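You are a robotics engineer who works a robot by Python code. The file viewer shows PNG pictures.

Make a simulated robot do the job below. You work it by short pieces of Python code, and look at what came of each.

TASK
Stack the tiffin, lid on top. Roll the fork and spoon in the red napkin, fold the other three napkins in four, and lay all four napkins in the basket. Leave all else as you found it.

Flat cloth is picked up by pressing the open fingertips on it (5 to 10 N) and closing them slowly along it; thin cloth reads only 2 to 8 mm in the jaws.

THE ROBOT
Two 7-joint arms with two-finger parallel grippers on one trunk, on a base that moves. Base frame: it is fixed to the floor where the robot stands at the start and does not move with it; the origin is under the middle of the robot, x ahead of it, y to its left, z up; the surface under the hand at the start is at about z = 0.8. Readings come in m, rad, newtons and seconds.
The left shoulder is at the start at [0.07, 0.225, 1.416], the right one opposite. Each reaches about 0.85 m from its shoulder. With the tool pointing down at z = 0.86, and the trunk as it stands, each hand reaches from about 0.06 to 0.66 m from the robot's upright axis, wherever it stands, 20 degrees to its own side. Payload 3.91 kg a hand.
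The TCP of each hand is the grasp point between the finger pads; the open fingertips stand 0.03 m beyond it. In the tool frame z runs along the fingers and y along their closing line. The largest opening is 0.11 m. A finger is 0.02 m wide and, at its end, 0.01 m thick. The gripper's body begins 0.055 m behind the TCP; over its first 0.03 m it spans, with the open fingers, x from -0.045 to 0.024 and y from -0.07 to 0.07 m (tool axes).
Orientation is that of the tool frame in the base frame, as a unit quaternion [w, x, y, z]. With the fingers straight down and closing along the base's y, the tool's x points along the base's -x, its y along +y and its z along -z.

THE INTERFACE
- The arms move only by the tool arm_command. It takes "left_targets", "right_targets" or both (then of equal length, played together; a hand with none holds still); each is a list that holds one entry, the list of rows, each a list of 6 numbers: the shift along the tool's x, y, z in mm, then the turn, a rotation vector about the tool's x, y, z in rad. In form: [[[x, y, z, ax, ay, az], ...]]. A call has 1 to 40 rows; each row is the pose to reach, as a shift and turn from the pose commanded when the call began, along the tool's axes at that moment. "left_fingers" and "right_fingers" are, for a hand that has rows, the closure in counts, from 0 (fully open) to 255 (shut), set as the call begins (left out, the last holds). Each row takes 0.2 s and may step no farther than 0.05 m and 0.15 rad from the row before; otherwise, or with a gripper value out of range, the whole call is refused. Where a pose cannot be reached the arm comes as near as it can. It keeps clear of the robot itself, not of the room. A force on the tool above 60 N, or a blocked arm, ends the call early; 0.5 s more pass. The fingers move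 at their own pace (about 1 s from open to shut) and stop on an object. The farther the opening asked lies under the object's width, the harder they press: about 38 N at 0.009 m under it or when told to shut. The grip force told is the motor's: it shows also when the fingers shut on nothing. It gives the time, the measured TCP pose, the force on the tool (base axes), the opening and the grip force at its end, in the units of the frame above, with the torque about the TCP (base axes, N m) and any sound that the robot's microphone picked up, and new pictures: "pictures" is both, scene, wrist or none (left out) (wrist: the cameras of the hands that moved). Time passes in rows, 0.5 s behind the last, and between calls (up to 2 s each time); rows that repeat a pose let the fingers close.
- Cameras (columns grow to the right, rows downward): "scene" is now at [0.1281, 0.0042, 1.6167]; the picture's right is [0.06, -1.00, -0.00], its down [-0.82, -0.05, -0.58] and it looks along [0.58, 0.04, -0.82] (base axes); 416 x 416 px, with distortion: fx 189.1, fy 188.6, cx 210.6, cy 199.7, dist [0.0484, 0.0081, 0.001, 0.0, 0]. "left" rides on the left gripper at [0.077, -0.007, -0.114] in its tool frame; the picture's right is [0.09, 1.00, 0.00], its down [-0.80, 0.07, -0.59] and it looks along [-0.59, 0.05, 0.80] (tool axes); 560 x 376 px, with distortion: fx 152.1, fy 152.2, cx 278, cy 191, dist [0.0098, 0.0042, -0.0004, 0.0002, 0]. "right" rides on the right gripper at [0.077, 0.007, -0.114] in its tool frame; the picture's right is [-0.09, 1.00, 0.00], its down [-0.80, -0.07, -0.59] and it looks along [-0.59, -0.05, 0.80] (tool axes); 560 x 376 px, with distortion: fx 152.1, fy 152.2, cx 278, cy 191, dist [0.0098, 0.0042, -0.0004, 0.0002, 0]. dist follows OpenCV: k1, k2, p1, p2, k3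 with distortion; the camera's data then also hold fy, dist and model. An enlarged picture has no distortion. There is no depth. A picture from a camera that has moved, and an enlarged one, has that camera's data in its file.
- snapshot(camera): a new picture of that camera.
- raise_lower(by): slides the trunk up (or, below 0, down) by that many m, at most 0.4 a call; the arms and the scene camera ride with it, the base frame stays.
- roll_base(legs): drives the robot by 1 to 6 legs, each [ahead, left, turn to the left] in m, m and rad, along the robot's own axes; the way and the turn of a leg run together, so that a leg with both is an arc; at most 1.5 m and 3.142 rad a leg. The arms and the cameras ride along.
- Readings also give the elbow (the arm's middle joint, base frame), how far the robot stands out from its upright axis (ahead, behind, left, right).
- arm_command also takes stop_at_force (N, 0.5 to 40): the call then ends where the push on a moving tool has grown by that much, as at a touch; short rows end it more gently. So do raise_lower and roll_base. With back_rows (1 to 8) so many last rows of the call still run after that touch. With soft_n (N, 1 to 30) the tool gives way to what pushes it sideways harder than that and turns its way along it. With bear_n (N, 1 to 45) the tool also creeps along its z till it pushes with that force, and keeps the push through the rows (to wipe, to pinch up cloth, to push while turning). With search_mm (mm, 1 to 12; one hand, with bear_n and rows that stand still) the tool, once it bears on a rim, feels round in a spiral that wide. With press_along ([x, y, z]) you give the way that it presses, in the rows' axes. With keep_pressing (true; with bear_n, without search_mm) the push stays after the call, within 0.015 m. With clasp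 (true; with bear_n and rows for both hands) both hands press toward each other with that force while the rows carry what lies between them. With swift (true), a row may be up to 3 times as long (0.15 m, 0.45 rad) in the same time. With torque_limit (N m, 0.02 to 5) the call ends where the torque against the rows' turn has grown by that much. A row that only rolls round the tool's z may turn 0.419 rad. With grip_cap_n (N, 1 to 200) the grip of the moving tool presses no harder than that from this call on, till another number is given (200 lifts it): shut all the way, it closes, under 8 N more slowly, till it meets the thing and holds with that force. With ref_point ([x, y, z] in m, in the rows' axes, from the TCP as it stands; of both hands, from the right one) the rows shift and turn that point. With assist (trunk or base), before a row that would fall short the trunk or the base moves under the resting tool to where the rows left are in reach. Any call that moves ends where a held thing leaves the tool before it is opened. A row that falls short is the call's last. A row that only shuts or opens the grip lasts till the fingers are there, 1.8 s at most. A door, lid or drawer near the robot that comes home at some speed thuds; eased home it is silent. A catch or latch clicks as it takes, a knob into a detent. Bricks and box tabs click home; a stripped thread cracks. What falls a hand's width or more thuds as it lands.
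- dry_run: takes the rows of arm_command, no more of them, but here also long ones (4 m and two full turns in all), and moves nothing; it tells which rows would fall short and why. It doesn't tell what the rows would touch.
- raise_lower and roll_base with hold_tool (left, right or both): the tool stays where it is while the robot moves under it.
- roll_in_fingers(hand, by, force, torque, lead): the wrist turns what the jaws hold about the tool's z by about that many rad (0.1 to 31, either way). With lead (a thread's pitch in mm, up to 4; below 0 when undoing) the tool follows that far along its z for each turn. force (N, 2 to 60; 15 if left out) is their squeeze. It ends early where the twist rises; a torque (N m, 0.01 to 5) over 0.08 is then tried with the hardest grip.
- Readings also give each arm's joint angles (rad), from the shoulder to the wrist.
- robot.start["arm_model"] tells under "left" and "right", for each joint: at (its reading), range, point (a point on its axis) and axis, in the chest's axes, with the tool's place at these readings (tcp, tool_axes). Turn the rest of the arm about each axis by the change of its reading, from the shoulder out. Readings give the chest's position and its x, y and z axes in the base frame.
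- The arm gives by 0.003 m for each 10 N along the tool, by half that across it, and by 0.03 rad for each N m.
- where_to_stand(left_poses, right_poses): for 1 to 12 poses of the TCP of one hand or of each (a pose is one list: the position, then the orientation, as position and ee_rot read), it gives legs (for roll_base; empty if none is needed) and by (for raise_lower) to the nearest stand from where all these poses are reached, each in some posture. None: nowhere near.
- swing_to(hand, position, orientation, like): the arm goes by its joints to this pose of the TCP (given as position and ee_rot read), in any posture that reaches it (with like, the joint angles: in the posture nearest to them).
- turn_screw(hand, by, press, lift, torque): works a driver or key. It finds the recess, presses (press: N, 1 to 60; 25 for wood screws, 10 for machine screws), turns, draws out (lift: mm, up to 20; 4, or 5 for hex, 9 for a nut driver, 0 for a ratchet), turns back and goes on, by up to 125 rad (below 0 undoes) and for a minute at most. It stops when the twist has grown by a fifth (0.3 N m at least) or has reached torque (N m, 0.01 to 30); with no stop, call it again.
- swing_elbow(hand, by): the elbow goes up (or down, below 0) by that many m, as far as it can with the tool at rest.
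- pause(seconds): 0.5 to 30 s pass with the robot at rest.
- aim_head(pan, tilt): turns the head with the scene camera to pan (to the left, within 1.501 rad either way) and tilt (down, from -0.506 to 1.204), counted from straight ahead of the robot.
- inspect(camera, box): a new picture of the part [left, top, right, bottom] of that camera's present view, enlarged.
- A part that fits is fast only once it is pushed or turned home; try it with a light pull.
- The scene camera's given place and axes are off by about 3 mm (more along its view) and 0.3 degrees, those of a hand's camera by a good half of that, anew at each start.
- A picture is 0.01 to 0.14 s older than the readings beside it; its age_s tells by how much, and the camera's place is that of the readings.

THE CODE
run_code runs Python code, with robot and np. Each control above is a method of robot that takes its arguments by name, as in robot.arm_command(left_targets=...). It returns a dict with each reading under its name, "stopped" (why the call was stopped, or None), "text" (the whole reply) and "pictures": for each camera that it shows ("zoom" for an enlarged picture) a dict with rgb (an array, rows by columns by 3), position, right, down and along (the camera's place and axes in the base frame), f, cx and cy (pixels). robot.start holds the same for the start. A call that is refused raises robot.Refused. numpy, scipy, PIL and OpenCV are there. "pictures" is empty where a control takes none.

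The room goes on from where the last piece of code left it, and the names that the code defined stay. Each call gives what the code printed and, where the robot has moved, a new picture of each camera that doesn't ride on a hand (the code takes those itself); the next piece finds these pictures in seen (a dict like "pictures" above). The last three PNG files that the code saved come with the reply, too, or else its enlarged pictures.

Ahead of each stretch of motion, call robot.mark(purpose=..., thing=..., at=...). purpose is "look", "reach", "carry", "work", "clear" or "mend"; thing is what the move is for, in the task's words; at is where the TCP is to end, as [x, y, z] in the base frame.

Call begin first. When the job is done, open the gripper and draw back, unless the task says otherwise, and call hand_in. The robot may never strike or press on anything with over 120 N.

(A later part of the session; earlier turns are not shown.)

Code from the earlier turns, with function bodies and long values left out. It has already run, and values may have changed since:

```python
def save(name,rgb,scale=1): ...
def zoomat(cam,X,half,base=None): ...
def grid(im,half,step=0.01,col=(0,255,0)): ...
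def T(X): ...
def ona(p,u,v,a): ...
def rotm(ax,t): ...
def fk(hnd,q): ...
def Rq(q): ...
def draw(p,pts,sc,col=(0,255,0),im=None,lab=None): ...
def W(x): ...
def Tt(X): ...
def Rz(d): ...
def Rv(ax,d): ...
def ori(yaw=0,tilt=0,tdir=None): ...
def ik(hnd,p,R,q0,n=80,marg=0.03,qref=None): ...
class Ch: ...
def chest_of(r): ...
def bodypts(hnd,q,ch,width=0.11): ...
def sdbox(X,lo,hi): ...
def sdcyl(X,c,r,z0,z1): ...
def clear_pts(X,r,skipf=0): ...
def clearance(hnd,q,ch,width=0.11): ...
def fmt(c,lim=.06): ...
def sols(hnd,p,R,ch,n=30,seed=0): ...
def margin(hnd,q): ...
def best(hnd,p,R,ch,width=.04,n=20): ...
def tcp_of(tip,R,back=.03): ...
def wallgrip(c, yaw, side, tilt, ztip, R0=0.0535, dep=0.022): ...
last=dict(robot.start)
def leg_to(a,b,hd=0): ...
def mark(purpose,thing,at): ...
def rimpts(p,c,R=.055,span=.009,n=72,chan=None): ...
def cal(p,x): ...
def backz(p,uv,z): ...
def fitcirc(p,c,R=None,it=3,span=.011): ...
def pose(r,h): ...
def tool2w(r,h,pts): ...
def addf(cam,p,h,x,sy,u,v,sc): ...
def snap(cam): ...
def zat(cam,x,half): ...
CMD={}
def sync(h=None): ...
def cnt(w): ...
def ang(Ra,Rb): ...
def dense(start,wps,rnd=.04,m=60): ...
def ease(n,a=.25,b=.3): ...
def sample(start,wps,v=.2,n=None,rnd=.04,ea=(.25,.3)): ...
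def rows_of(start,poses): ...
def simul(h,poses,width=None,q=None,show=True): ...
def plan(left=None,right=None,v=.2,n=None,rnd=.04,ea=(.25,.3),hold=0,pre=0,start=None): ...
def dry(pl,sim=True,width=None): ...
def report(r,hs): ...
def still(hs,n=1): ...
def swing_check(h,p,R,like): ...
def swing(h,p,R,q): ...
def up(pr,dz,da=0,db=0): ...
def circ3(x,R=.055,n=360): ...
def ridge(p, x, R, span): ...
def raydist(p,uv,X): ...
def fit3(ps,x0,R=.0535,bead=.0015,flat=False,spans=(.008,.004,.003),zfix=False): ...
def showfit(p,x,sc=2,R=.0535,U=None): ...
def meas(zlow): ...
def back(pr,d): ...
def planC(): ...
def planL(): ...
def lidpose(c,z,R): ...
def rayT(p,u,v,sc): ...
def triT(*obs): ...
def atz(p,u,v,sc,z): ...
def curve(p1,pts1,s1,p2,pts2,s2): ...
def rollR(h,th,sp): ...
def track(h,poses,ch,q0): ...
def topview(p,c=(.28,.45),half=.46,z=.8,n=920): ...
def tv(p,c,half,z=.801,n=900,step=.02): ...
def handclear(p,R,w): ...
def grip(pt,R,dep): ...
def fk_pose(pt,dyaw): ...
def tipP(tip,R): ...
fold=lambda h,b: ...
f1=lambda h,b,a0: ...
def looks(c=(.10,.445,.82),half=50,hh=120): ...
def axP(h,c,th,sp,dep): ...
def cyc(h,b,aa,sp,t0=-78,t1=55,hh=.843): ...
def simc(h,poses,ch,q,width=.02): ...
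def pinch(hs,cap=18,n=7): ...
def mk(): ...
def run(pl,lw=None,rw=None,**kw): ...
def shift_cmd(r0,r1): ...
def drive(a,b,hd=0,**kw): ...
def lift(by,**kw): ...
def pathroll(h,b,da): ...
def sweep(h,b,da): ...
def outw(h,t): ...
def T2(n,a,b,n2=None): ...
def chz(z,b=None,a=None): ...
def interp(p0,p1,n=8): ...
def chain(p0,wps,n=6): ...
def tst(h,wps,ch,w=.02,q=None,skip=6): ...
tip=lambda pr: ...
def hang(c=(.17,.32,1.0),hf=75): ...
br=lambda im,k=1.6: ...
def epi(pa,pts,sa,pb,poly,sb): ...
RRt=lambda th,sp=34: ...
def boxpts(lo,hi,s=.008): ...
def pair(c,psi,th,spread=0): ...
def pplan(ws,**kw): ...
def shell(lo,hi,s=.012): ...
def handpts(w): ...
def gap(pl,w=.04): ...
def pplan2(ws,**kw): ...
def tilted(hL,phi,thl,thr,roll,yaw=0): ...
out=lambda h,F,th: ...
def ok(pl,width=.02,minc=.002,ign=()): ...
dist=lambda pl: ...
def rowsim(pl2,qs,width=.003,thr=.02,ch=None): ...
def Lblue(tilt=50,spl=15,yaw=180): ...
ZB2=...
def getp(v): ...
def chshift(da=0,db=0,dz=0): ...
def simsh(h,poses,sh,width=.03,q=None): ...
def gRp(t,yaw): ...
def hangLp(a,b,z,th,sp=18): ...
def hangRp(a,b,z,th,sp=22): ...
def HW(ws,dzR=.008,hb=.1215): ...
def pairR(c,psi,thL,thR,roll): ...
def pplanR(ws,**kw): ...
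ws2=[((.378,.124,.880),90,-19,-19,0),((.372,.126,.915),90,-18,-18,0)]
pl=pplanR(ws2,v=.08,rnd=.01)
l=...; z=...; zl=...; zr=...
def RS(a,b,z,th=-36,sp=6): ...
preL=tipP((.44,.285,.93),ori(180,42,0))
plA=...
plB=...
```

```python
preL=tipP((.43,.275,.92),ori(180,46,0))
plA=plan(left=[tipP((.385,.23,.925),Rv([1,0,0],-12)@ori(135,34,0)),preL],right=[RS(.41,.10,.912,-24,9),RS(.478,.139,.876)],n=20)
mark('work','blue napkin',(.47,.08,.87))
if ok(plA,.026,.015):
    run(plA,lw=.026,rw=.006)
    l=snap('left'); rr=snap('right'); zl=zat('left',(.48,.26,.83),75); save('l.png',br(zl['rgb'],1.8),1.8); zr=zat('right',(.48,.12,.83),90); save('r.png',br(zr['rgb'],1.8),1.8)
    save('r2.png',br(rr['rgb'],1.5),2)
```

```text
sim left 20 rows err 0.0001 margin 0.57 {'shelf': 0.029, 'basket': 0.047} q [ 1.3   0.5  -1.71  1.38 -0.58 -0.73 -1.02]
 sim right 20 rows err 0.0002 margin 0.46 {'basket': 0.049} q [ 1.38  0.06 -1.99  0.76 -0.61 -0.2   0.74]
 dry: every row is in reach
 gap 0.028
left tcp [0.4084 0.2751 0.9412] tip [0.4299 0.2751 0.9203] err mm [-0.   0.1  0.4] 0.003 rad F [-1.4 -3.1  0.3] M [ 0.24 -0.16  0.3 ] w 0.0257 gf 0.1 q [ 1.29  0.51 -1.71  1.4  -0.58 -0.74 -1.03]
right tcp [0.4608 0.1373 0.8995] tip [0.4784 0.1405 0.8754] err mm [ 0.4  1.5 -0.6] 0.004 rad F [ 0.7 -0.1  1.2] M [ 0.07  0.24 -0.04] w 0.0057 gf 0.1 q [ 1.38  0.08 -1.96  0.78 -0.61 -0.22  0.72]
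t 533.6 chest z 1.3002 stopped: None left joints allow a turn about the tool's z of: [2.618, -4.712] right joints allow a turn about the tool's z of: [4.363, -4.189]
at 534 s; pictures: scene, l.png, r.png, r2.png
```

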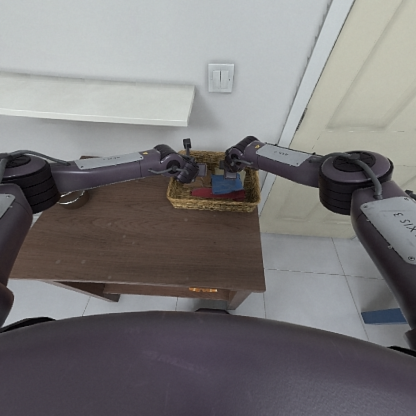

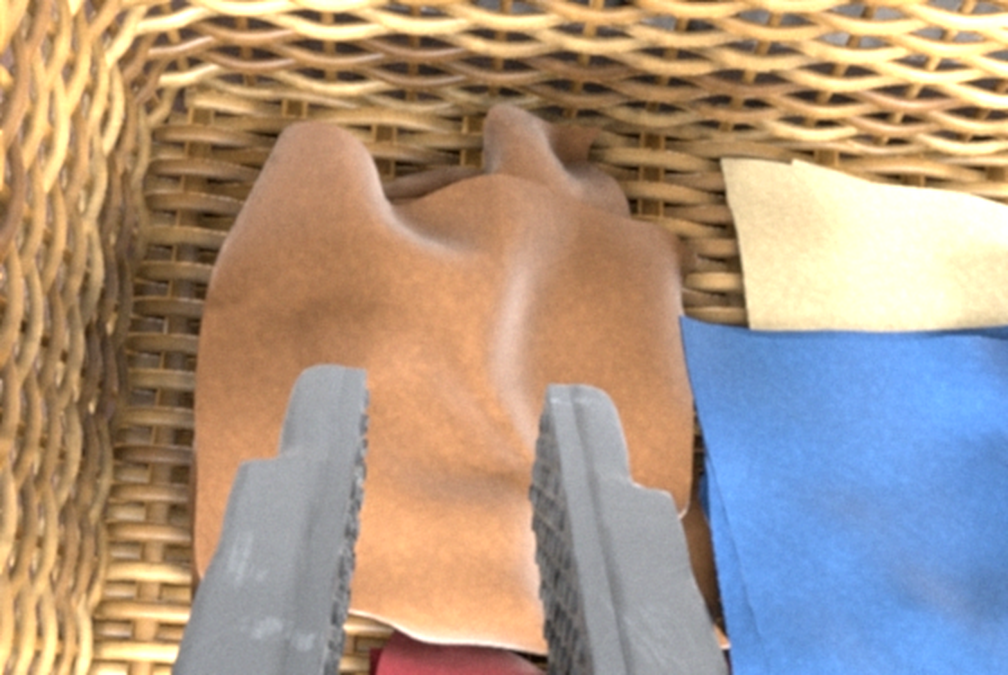

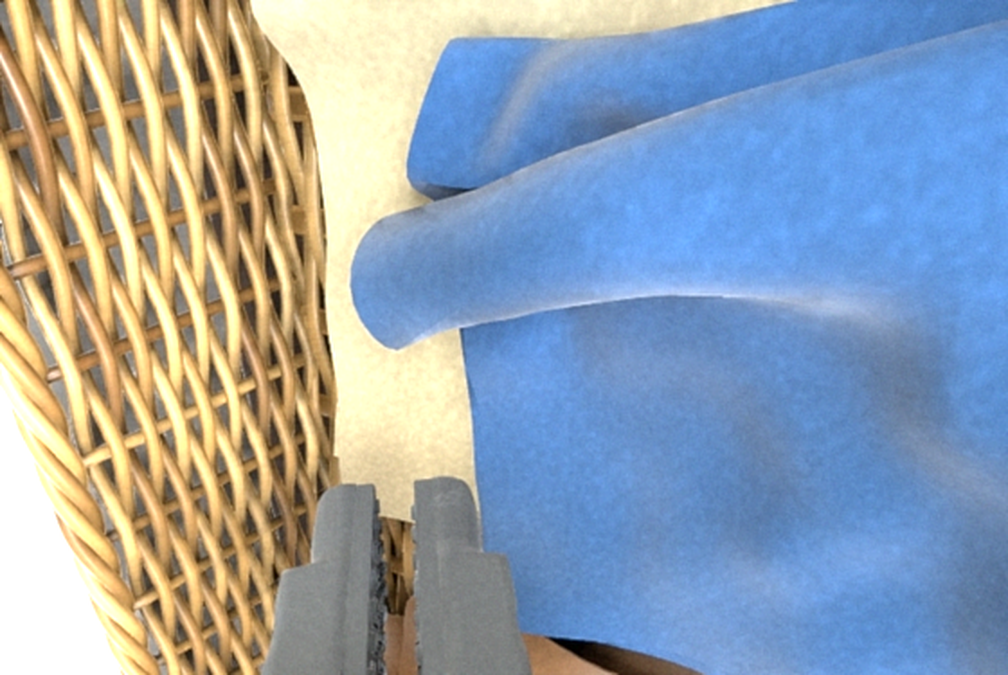

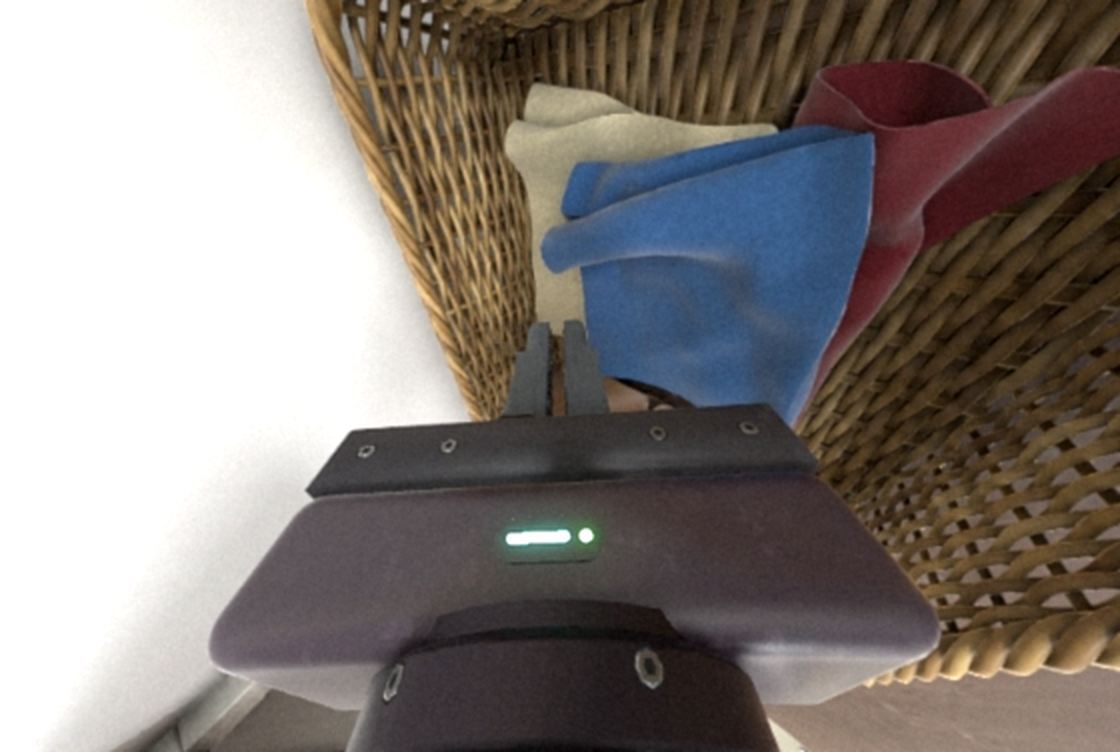

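```python
plB=plan(right=[RS(.490,.141,.837),RS(.490,.108,.838),RS(.488,.082,.844),RS(.470,.080,.90,-32)],v=.05,rnd=.006)
if ok(plB,.006,.008):
    run(plB)
    l=snap('left'); rr=snap('right'); zl=zat('left',(.46,.15,.83),75); save('l.png',br(zl['rgb'],1.8),1.8); save('r2.png',br(rr['rgb'],1.5),2)
    z=zat('scene',(.46,.15,.83),28); save('z.png',z['rgb'],2)
```

```text
sim right 21 rows err 0.0002 margin 0.32 {'table': 0.029, 'basket': 0.021} q [ 1.45  0.24 -1.95  0.92 -0.69 -0.15  0.7 ]
 dry: every row is in reach
right tcp [0.4541 0.0768 0.9257] tip [0.4699 0.0799 0.9004] err mm [-0.1 -0.1  0.4] 0.006 rad F [1.6 1.2 0.1] M [-0.08  0.29 -0.22] w 0.0057 gf 0.2 q [ 1.47  0.26 -1.96  0.96 -0.69 -0.17  0.71]
t 538.1 chest z 1.2993 stopped: None right joints allow a turn about the tool's z of: [4.712, -4.189]
at 538 s; pictures: scene, l.png, r2.png, z.png
```

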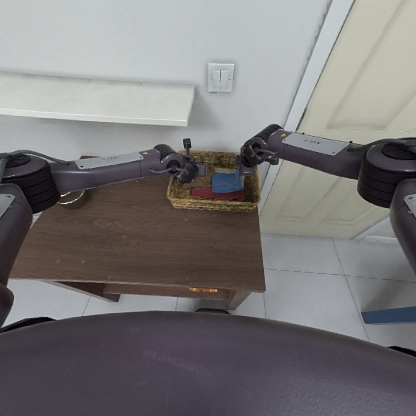

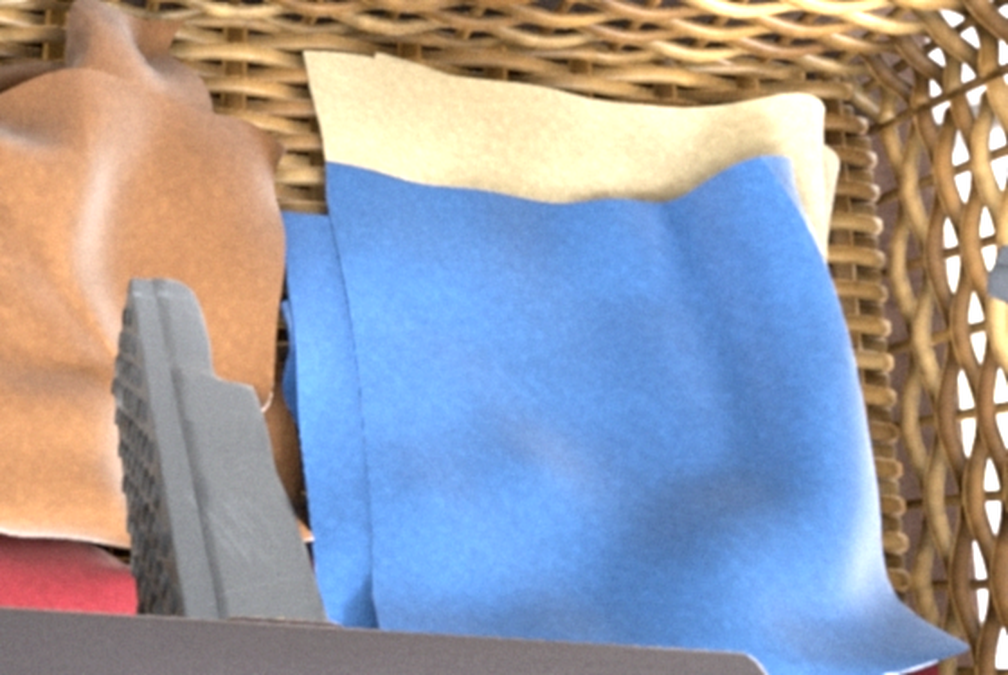

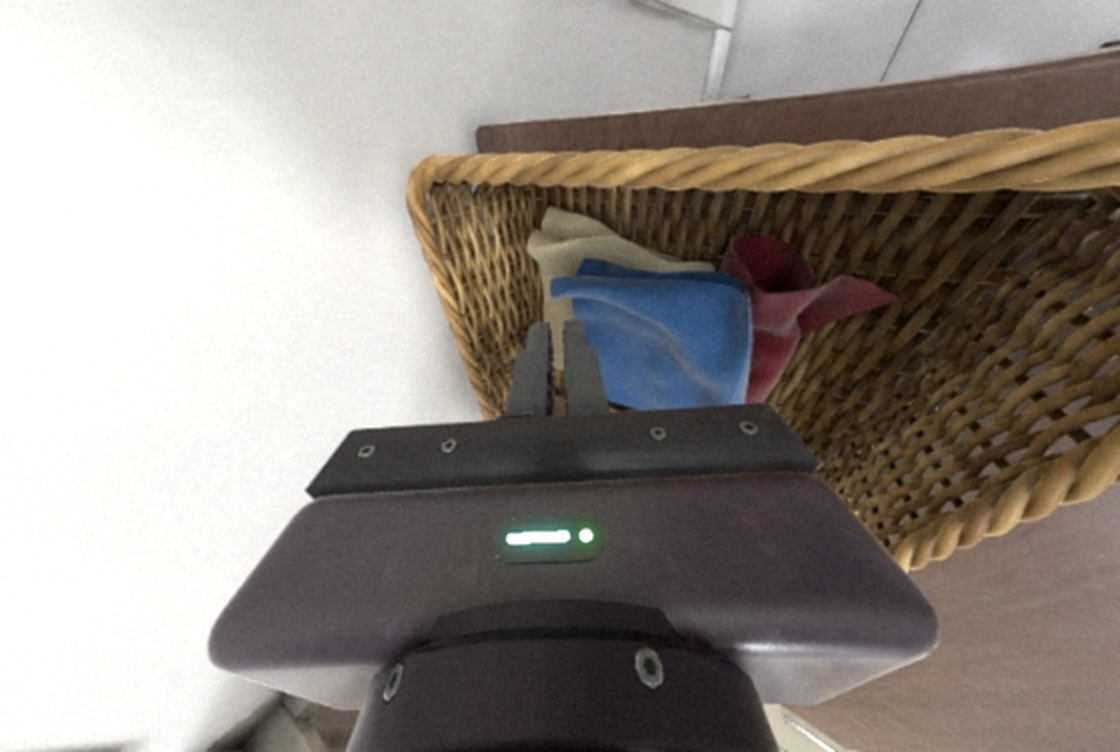

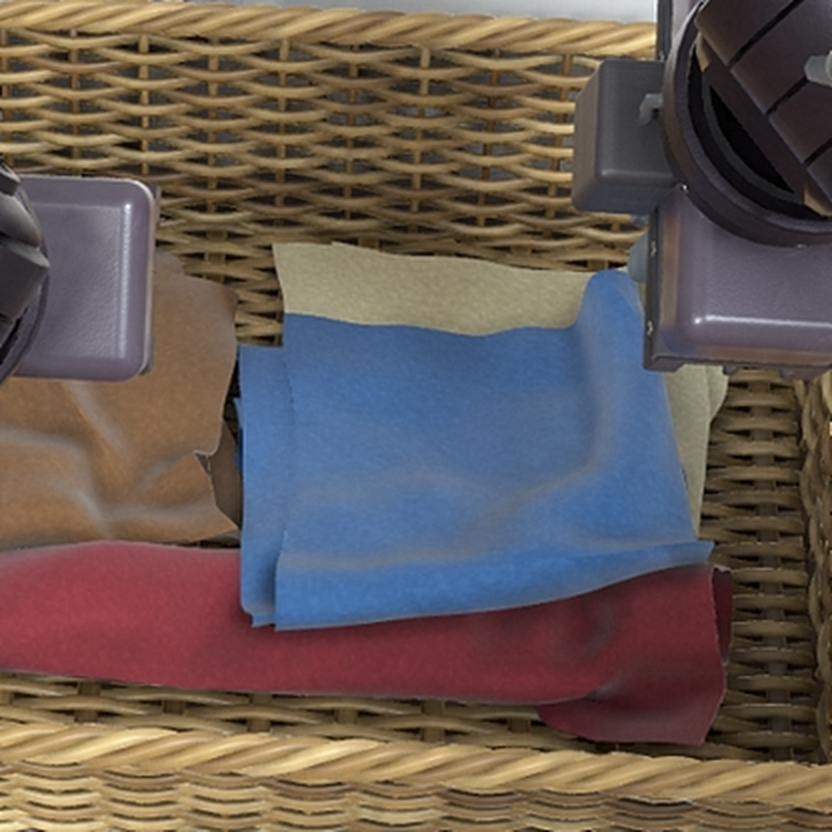

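```python
zb=zat('left',(.535,.245,.825),32); save('l.png',br(zb['rgb'],1.6),1.8)
zr=ZB2['right']; zsb=ZB2['brown']
save('t.png',br(tv(zr,(.49,.27),.09,.82,step=.01),1.5),1)
save('t2.png',br(tv(zat('left',(.48,.26,.83),60),(.49,.27),.09,.82,step=.01),1.6),1)
```

```text
at 538 s; pictures: l.png, t.png, t2.png
```

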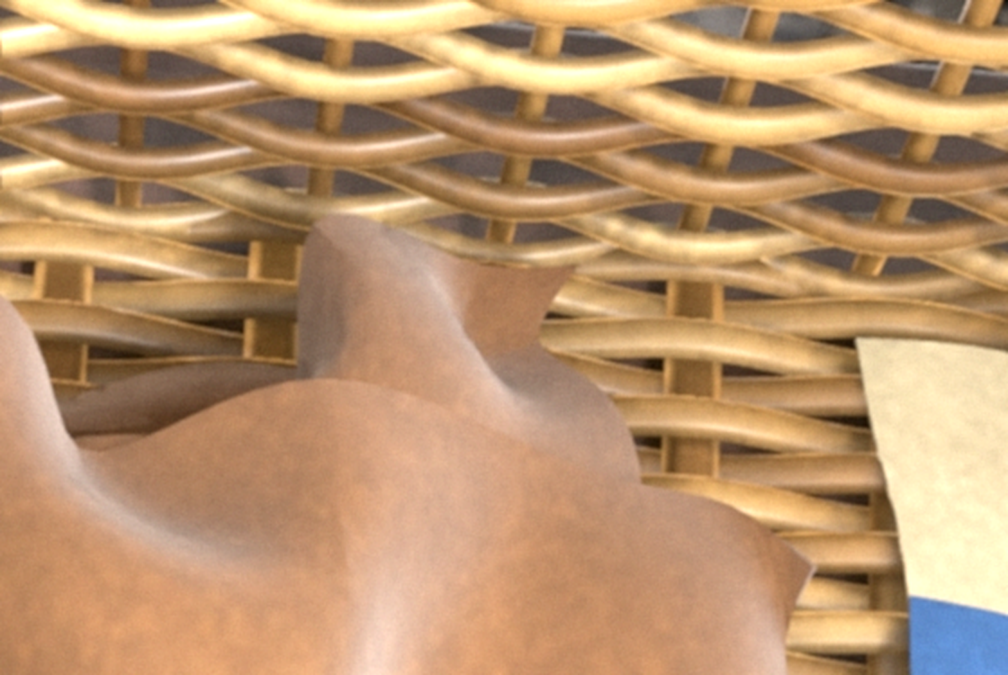

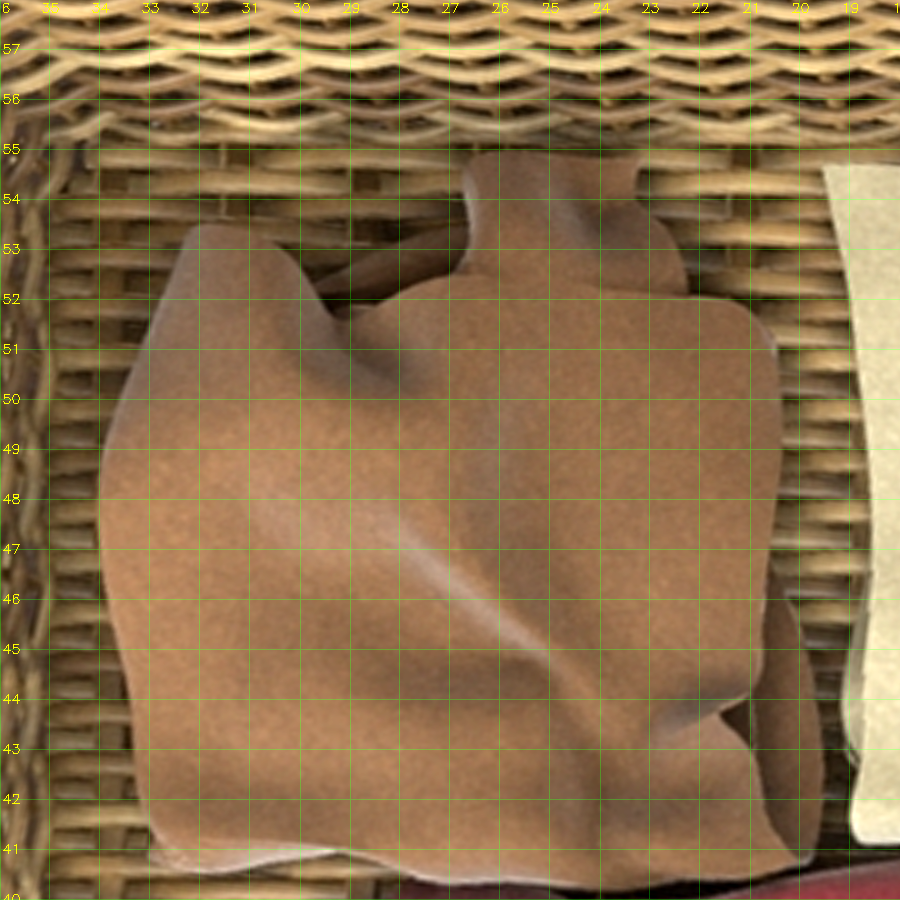

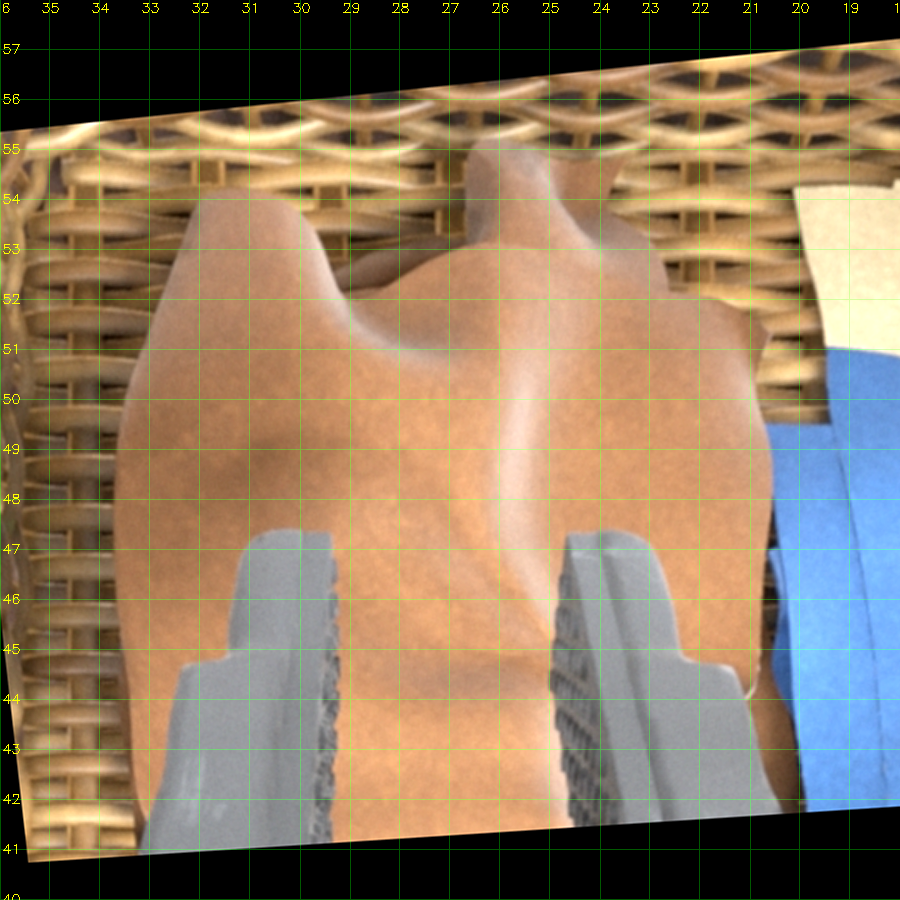

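```python
zl=zat('left',(.48,.26,.83),60); zr=ZB2['right']
# heights of top layer features
print('pleat',triT((zr,492,416,1.8),(ZB2['brown'],683,535,2)))
print('pleat root',triT((zr,447,443,1.8),(ZB2['brown'],565,583,2)))
print('ridge',triT((zr,355,390,1.8),(ZB2['brown'],470,520,2)))
gB=tipP((.452,.258,.8165),ori(180,33,0))
plL=plan(left=[up(gB,.05,-.012),gB],right=[RS(.40,.07,.97,-25,12),RS(.24,.035,1.04,-12,35)],v=.12)
print(len(plL['left'])); ok(plL,.04,.002)
```

```text
pleat (array([0.4392, 0.2076, 0.8286]), [0.0004, 0.0004])
pleat root (array([0.4331, 0.2309, 0.8174]), [0.0015, 0.0015])
ridge (array([0.4545, 0.2592, 0.8145]), [0.0055, 0.0055])
15
 sim left 15 rows err 0.0002 margin 0.56 {'table': 0.012, 'shelf': 0.035, 'basket': 0.004} q [ 1.17  0.16 -1.68  0.74 -0.64 -0.42 -1.15]
 sim right 15 rows err 0.0001 margin 0.59 {'basket': 0.048} q [ 1.65  1.1  -1.74  1.91 -0.88  0.28  0.83]
 dry: every row is in reach
 gap 0.104
at 538 s; pictures: scene, 1176_zoom.png
```

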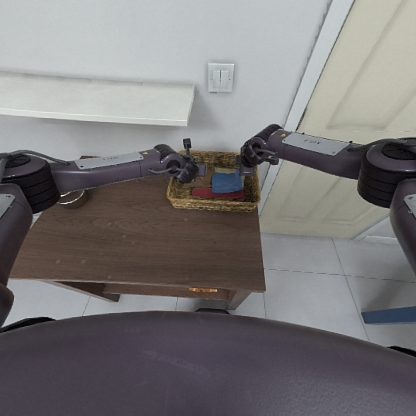

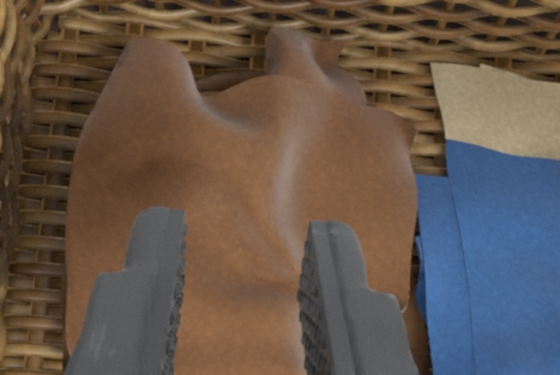

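```python
mark('mend','brown napkin',(.436,.258,.842))
gB=tipP((.452,.262,.818),ori(180,33,0))
plL=plan(left=[up(gB,.045,-.012),gB],right=[RS(.40,.07,.97,-25,12),RS(.24,.035,1.04,-12,35)],n=16)
if ok(plL,.04,.002):
    run(plL,lw=.04,rw=.035)
    run(still(['left'],6),lw=0,grip_cap_n=24,bear_n=3)
    l=snap('left'); save('l.png',br(zat('left',(.46,.26,.82),85)['rgb'],1.8),1.8); z=zat('scene',(.46,.22,.83),28); save('z.png',z['rgb'],2)
```

```text
sim left 16 rows err 0.0002 margin 0.58 {'table': 0.013, 'shelf': 0.035, 'basket': 0.005} q [ 1.18  0.18 -1.68  0.76 -0.64 -0.42 -1.14]
 sim right 16 rows err 0.0001 margin 0.59 {'basket': 0.048} q [ 1.65  1.1  -1.74  1.91 -0.88  0.28  0.83]
 dry: every row is in reach
 gap 0.105
left tcp [0.4355 0.2615 0.8429] tip [0.4518 0.2614 0.8177] err mm [-0.2 -0.5 -0.3] 0.005 rad F [-1.3 -1.3  0.8] M [ 0.02 -0.08  0.14] w 0.0397 gf 0.1 q [ 1.17  0.19 -1.68  0.79 -0.64 -0.43 -1.14]
right tcp [0.2353 0.0171 1.0637] tip [0.2405 0.0344 1.0397] err mm [ 0.4 -0.7 -0.3] 0.006 rad F [ 3.2 -1.6 -1.6] M [0.4  0.34 0.15] w 0.0347 gf 0.1 q [ 1.64  1.11 -1.72  1.92 -0.88  0.27  0.83]
t 542.3 chest z 1.3012 stopped: None left joints allow a turn about the tool's z of: [2.618, -4.363] right joints allow a turn about the tool's z of: [2.269, -4.014]
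left tcp [0.4378 0.2611 0.841 ] tip [0.454  0.2611 0.8158] err mm [ 2.1 -0.9 -2.2] 0.005 rad F [-1.3 -0.5  3.4] M [-0.02 -0.18  0.18] w 0.0016 gf 23.4 q [ 1.17  0.18 -1.68  0.75 -0.63 -0.42 -1.16]
t 545.8 chest z 1.3013 stopped: None left joints allow a turn about the tool's z of: [2.618, -4.363]
  (synced left )
at 546 s; pictures: scene, l.png, z.png
```

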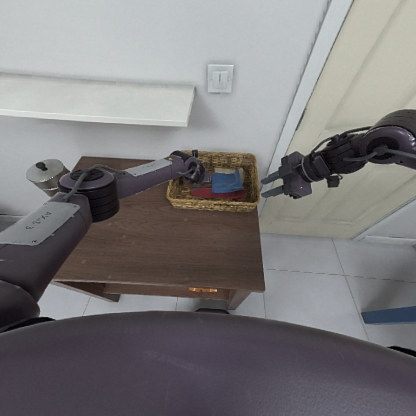

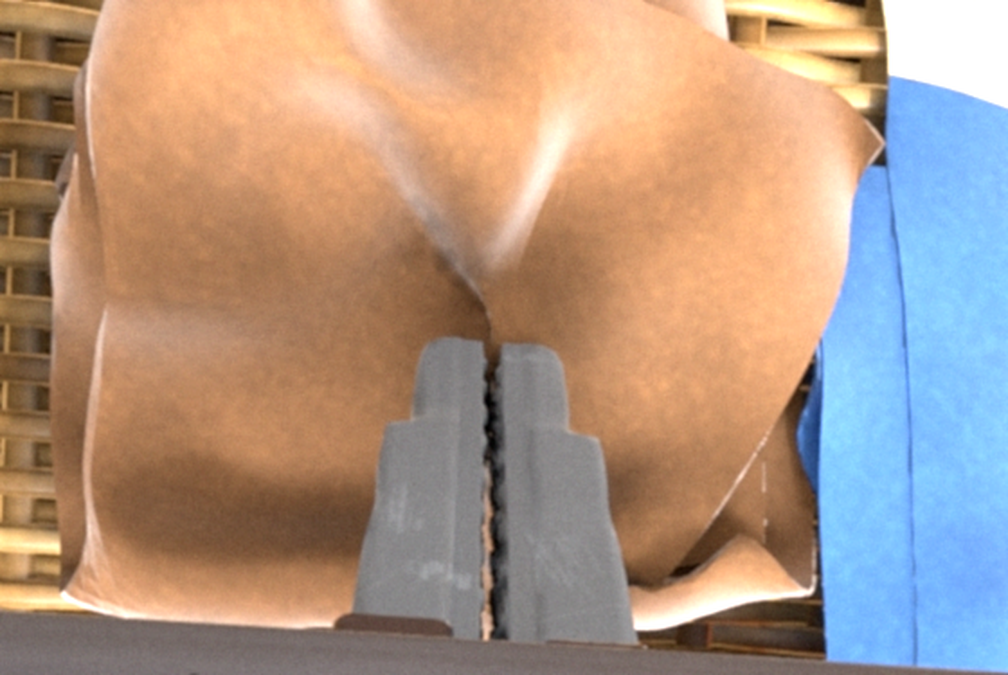

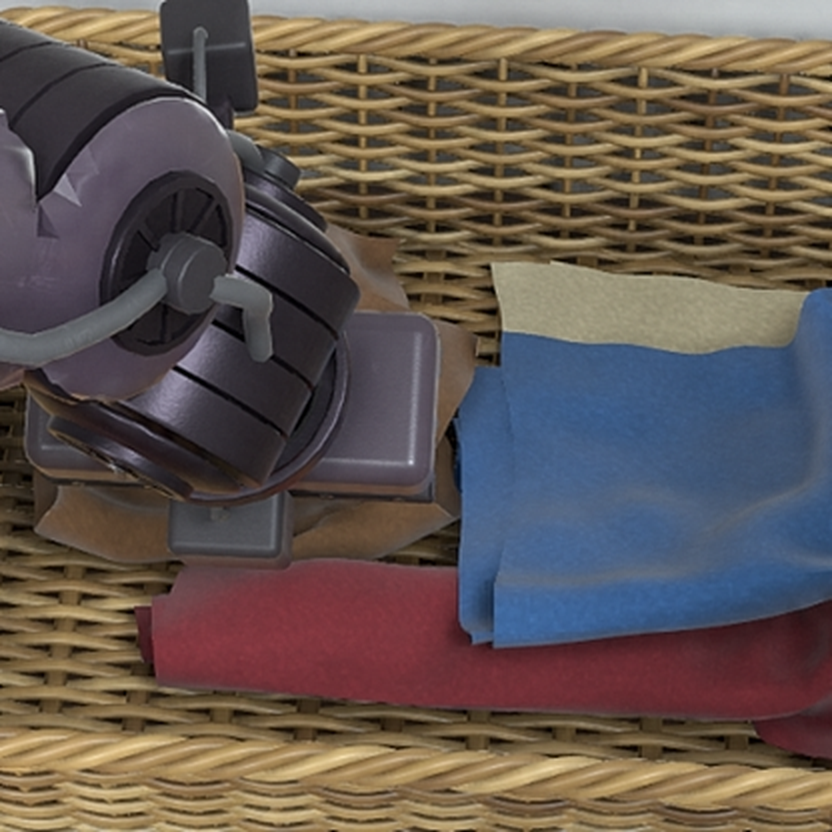

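```python
def LB(a,b,z,t): return tipP((a,b,z),ori(180,t,0))
pl=plan(left=[LB(.445,.285,.875,35),LB(.385,.30,.96,38),LB(.35,.30,1.01,36)],v=.08)
if ok(pl,.003,.004):
    run(pl)
    rr=snap('right'); save('r.png',br(rr['rgb'],1.3),2); z=zat('scene',(.42,.24,.87),40); save('z.png',z['rgb'],2); save('l.png',br(snap('left')['rgb'],1.3),2)
```

```text
sim left 19 rows err 0.0002 margin 0.29 {'table': 0.016, 'shelf': 0.005, 'basket': 0.008} q [ 1.4   0.67 -1.48  1.71 -1.18 -0.66 -0.69]
 dry: every row is in reach
left tcp [0.3321 0.2992 1.0329] tip [0.3496 0.2991 1.0086] err mm [-0.3 -0.8 -1.4] 0.004 rad F [-0.4 -1.9  0.2] M [ 0.26  0.19 -0.04] w 0.0016 gf 22.8 q [ 1.39  0.67 -1.47  1.73 -1.19 -0.67 -0.69]
t 550.4 chest z 1.3012 stopped: None left joints allow a turn about the tool's z of: [2.793, -4.014]
at 552 s; pictures: scene, r.png, z.png, l.png
```

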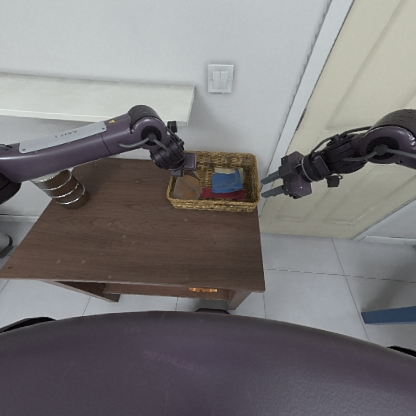

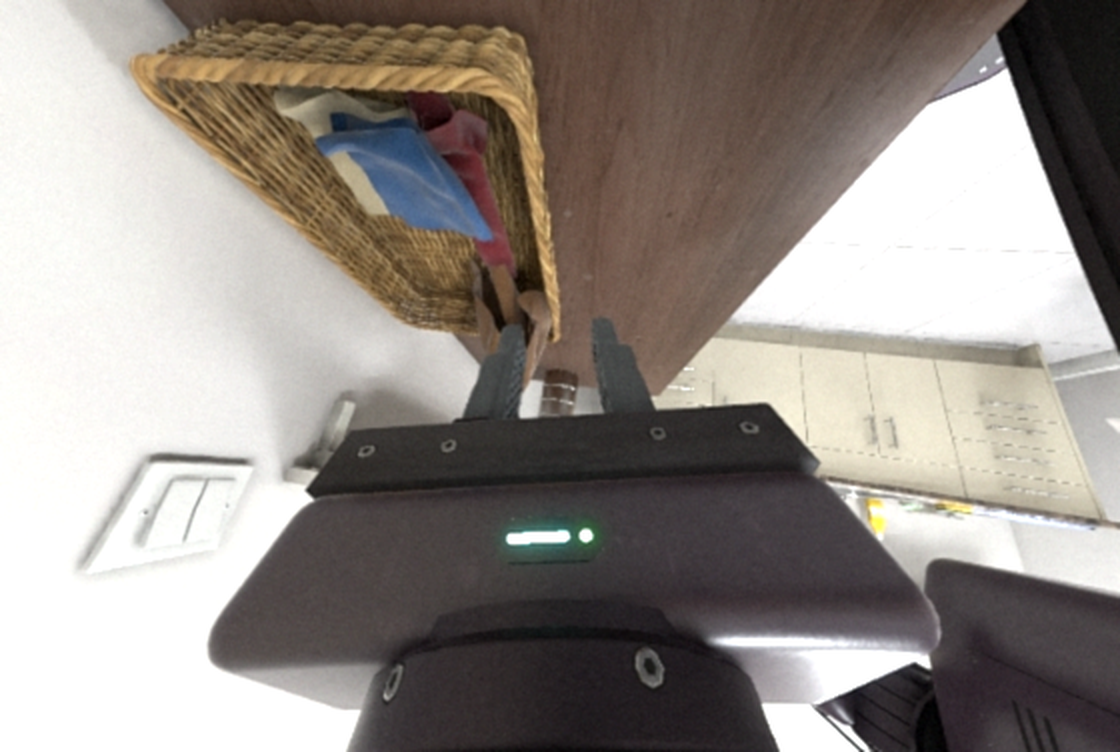

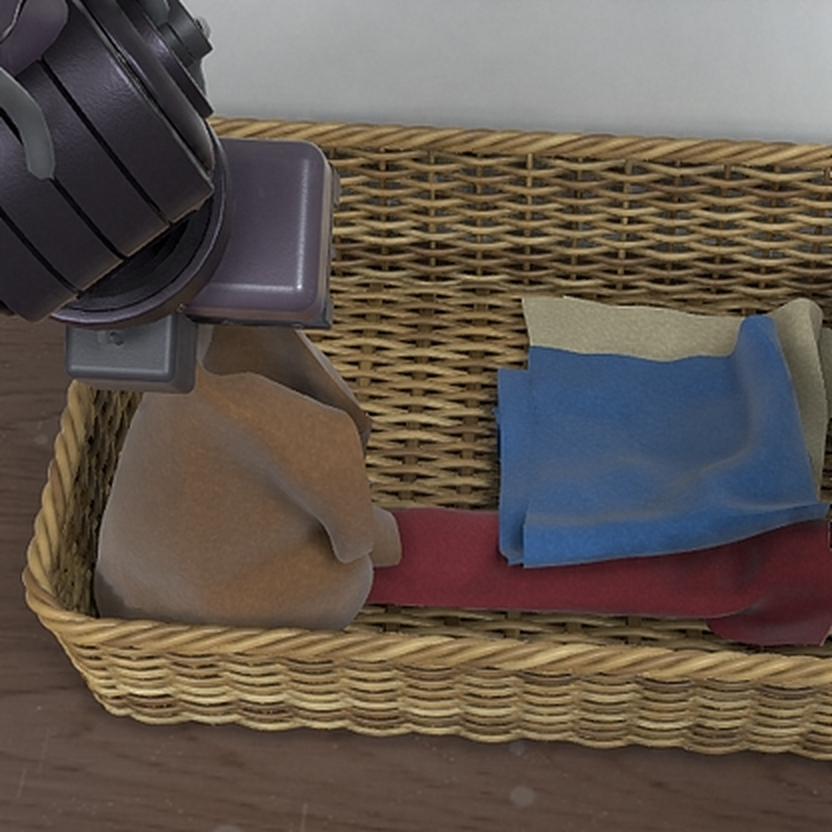

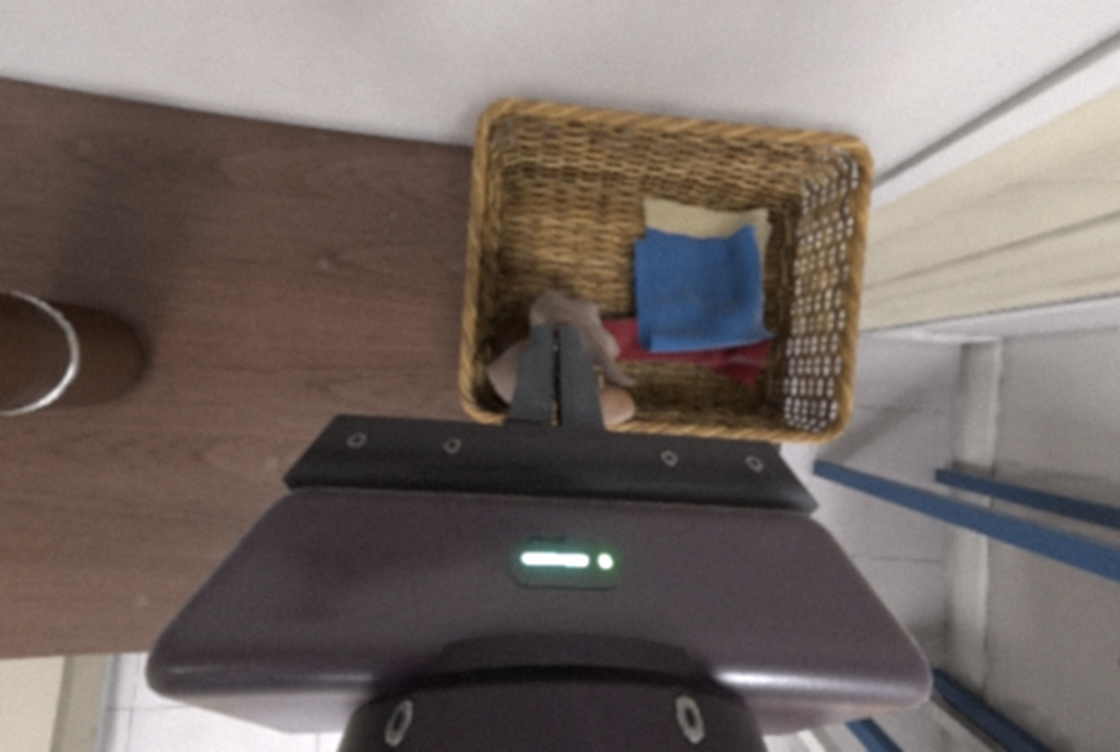

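```python
pl=plan(left=[LB(.315,.298,1.06,36),LB(.265,.285,1.15,38),LB(.16,.25,1.19,40)],v=.1)
if ok(pl,.003,.012):
    run(pl)
    rr=snap('right'); save('r.png',br(rr['rgb'],1.3),2); zs=zat('scene',(.16,.25,1.03),70); save('z.png',zs['rgb'],2); save('l.png',br(snap('left')['rgb'],1.3),2)
```

```text
sim left 19 rows err 0.0002 margin 0.03 {'shelf': 0.034} q [ 2.36  0.51 -1.73  2.41 -1.44 -0.03  0.32]
 dry: every row is in reach
left tcp [0.1406 0.2496 1.2116] tip [0.1598 0.2498 1.1886] err mm [-0.2 -0.4 -1.4] 0.007 rad F [-0.6 -2.4 -0.2] M [ 0.32 -0.05  0.14] w 0.0016 gf 23.1 q [ 2.56  0.46 -1.88  2.43 -1.26  0.04  0.36]
t 556.3 chest z 1.2993 stopped: None left joints allow a turn about the tool's z of: [3.316, -2.618]
at 556 s; pictures: scene, r.png, z.png, l.png
```

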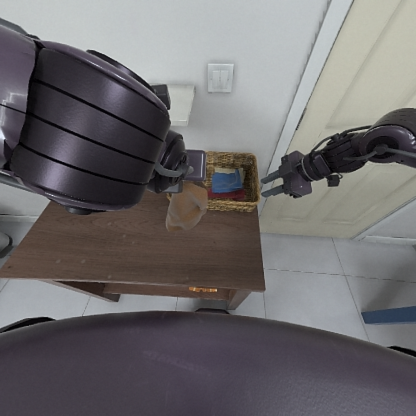

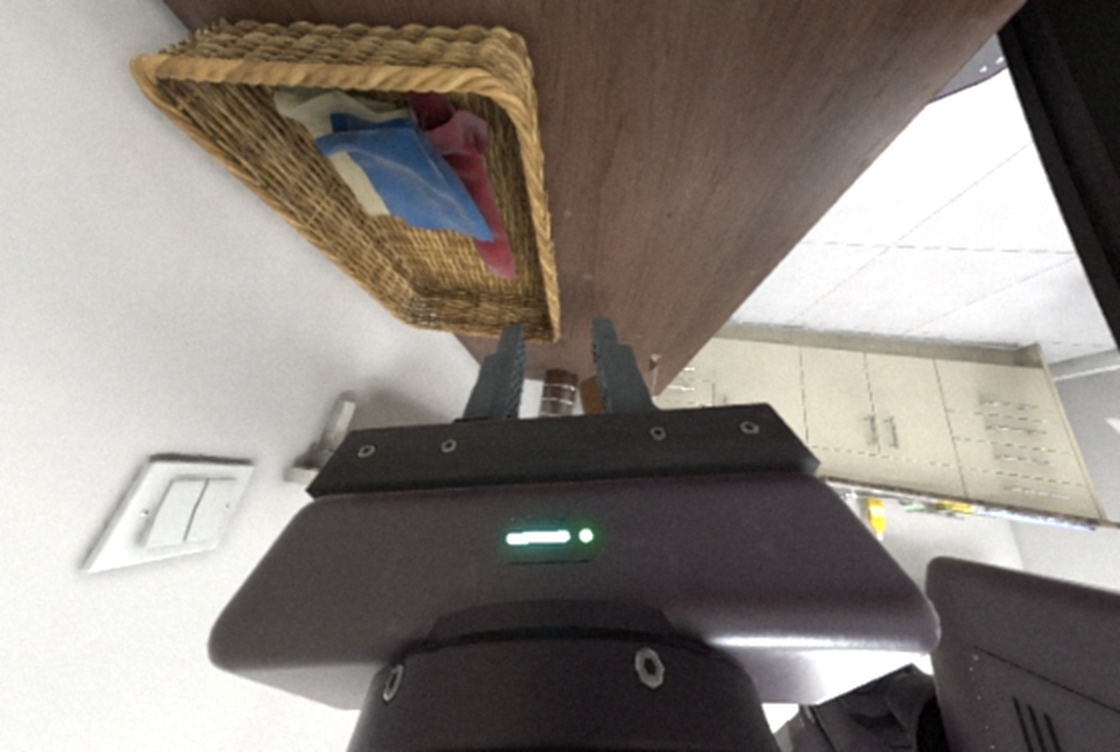

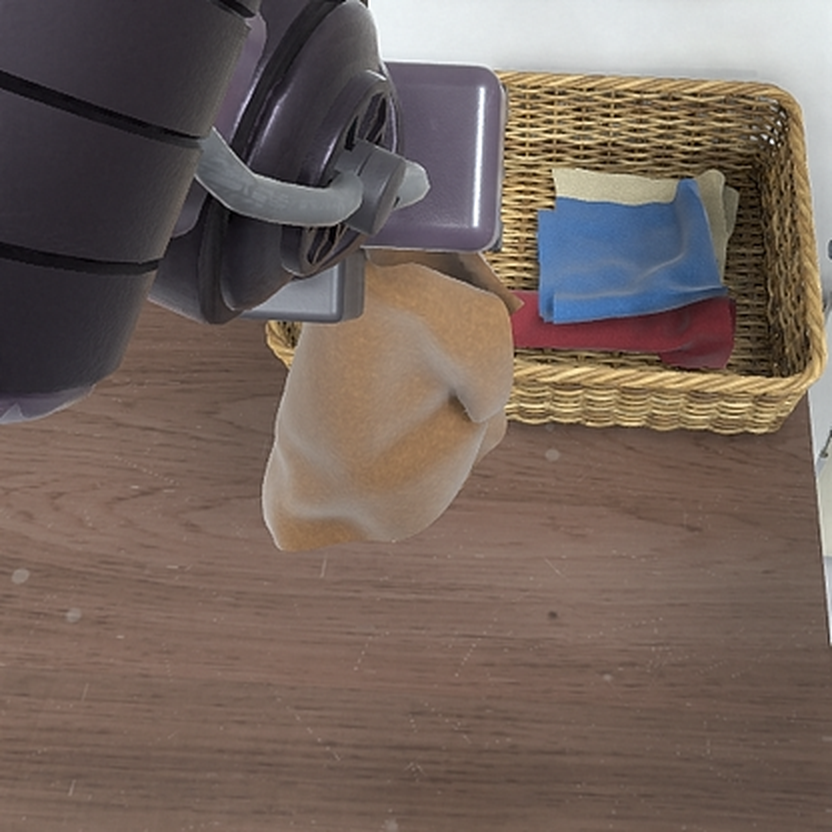

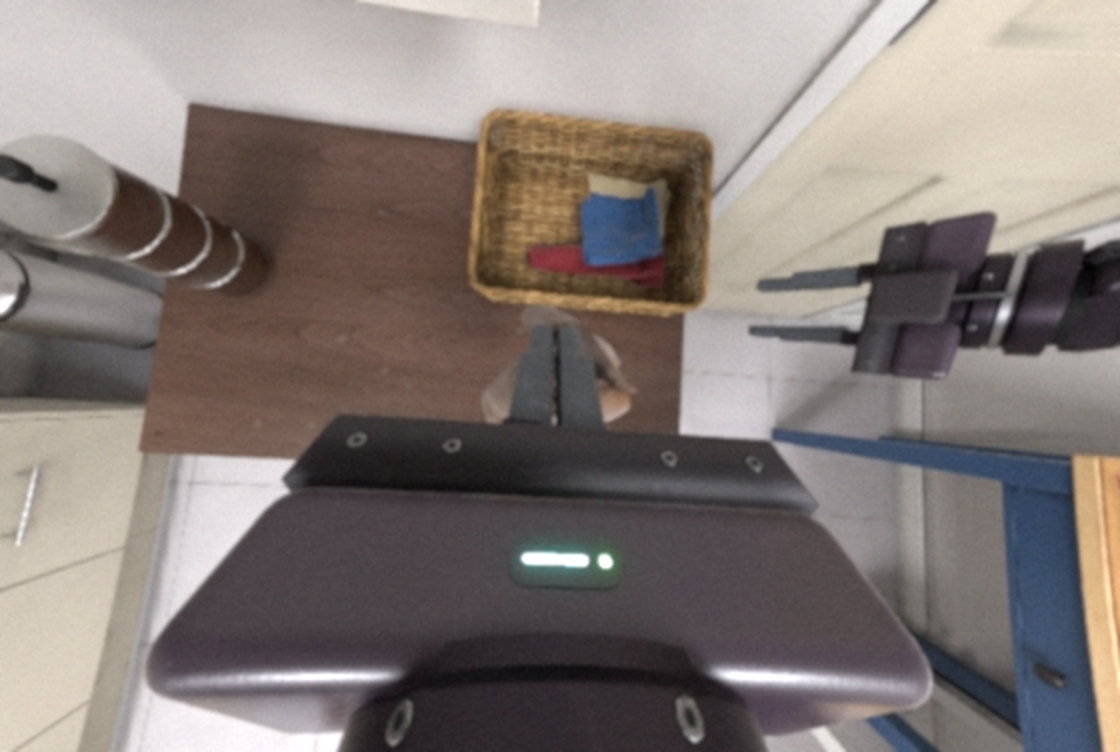

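```python
l=snap('left')
c,e=triT((zs,522,305,2),(l,637,390,2)); print(c,e)
z1=zat('scene',c+[0,.02,0],25); z2=zat('left',c+[0,.02,0],35)
save('z1.png',br(z1['rgb'],1.3),2); save('z2.png',br(z2['rgb'],1.4),1.8)
```

```text
[0.1379 0.1921 1.1485] [0.0001, 0.0001]
at 556 s; pictures: z1.png, z2.png
```

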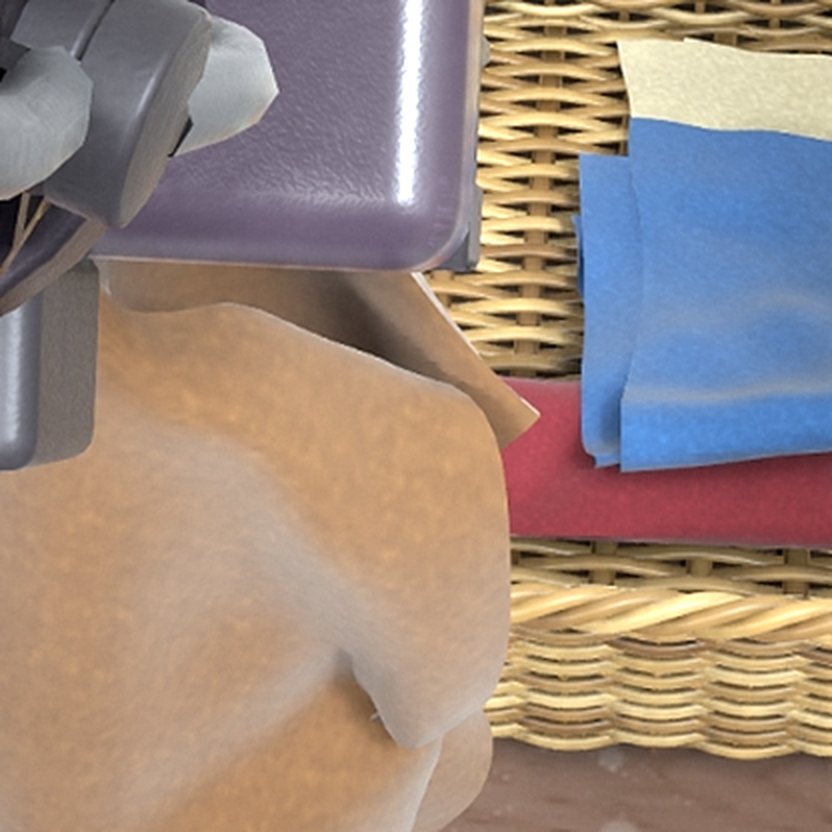

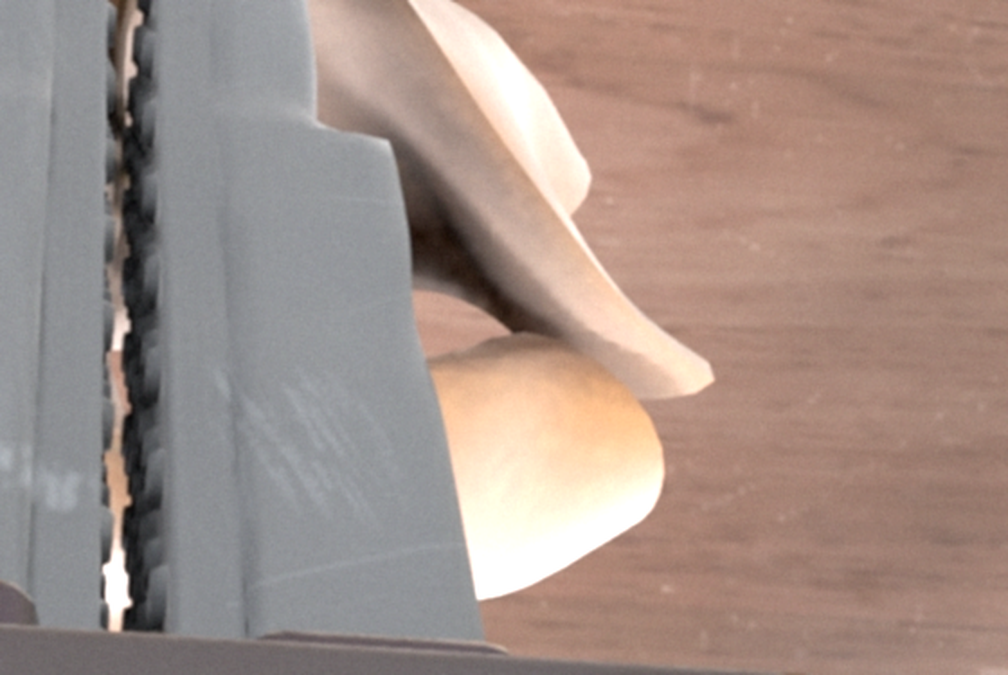

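```python
pl=plan(right=[tipP((.17,.09,1.0),rollR('right',-8,80))],v=.1)
if ok(pl,.035,.012):
    run(pl)
    rr=snap('right'); save('r.png',br(rr['rgb'],1.3),2); zr=zat('right',(.15,.25,1.04),100); save('zr.png',br(zr['rgb'],1.4),1.8)
    print(Tt(last['right_elbow']))
```

```text
sim right 17 rows err 0.0002 margin 0.60 {} q [ 1.13  1.14 -1.78  1.78 -0.05  0.82  0.76]
 dry: every row is in reach
right tcp [0.1695 0.0603 1.0053] tip [0.1703 0.0899 1.0002] err mm [ 0.2 -0.1  0.1] 0.005 rad F [ 4.5 -4.2 -1.3] M [0.31 0.11 0.57] w 0.0347 gf 0.0 q [ 1.1   1.16 -1.75  1.8  -0.08  0.81  0.74]
t 560.3 chest z 1.2993 stopped: None right joints allow a turn about the tool's z of: [2.443, -4.014]
[-0.0708 -0.3216  1.234 ]
at 560 s; pictures: scene, r.png, zr.png
```

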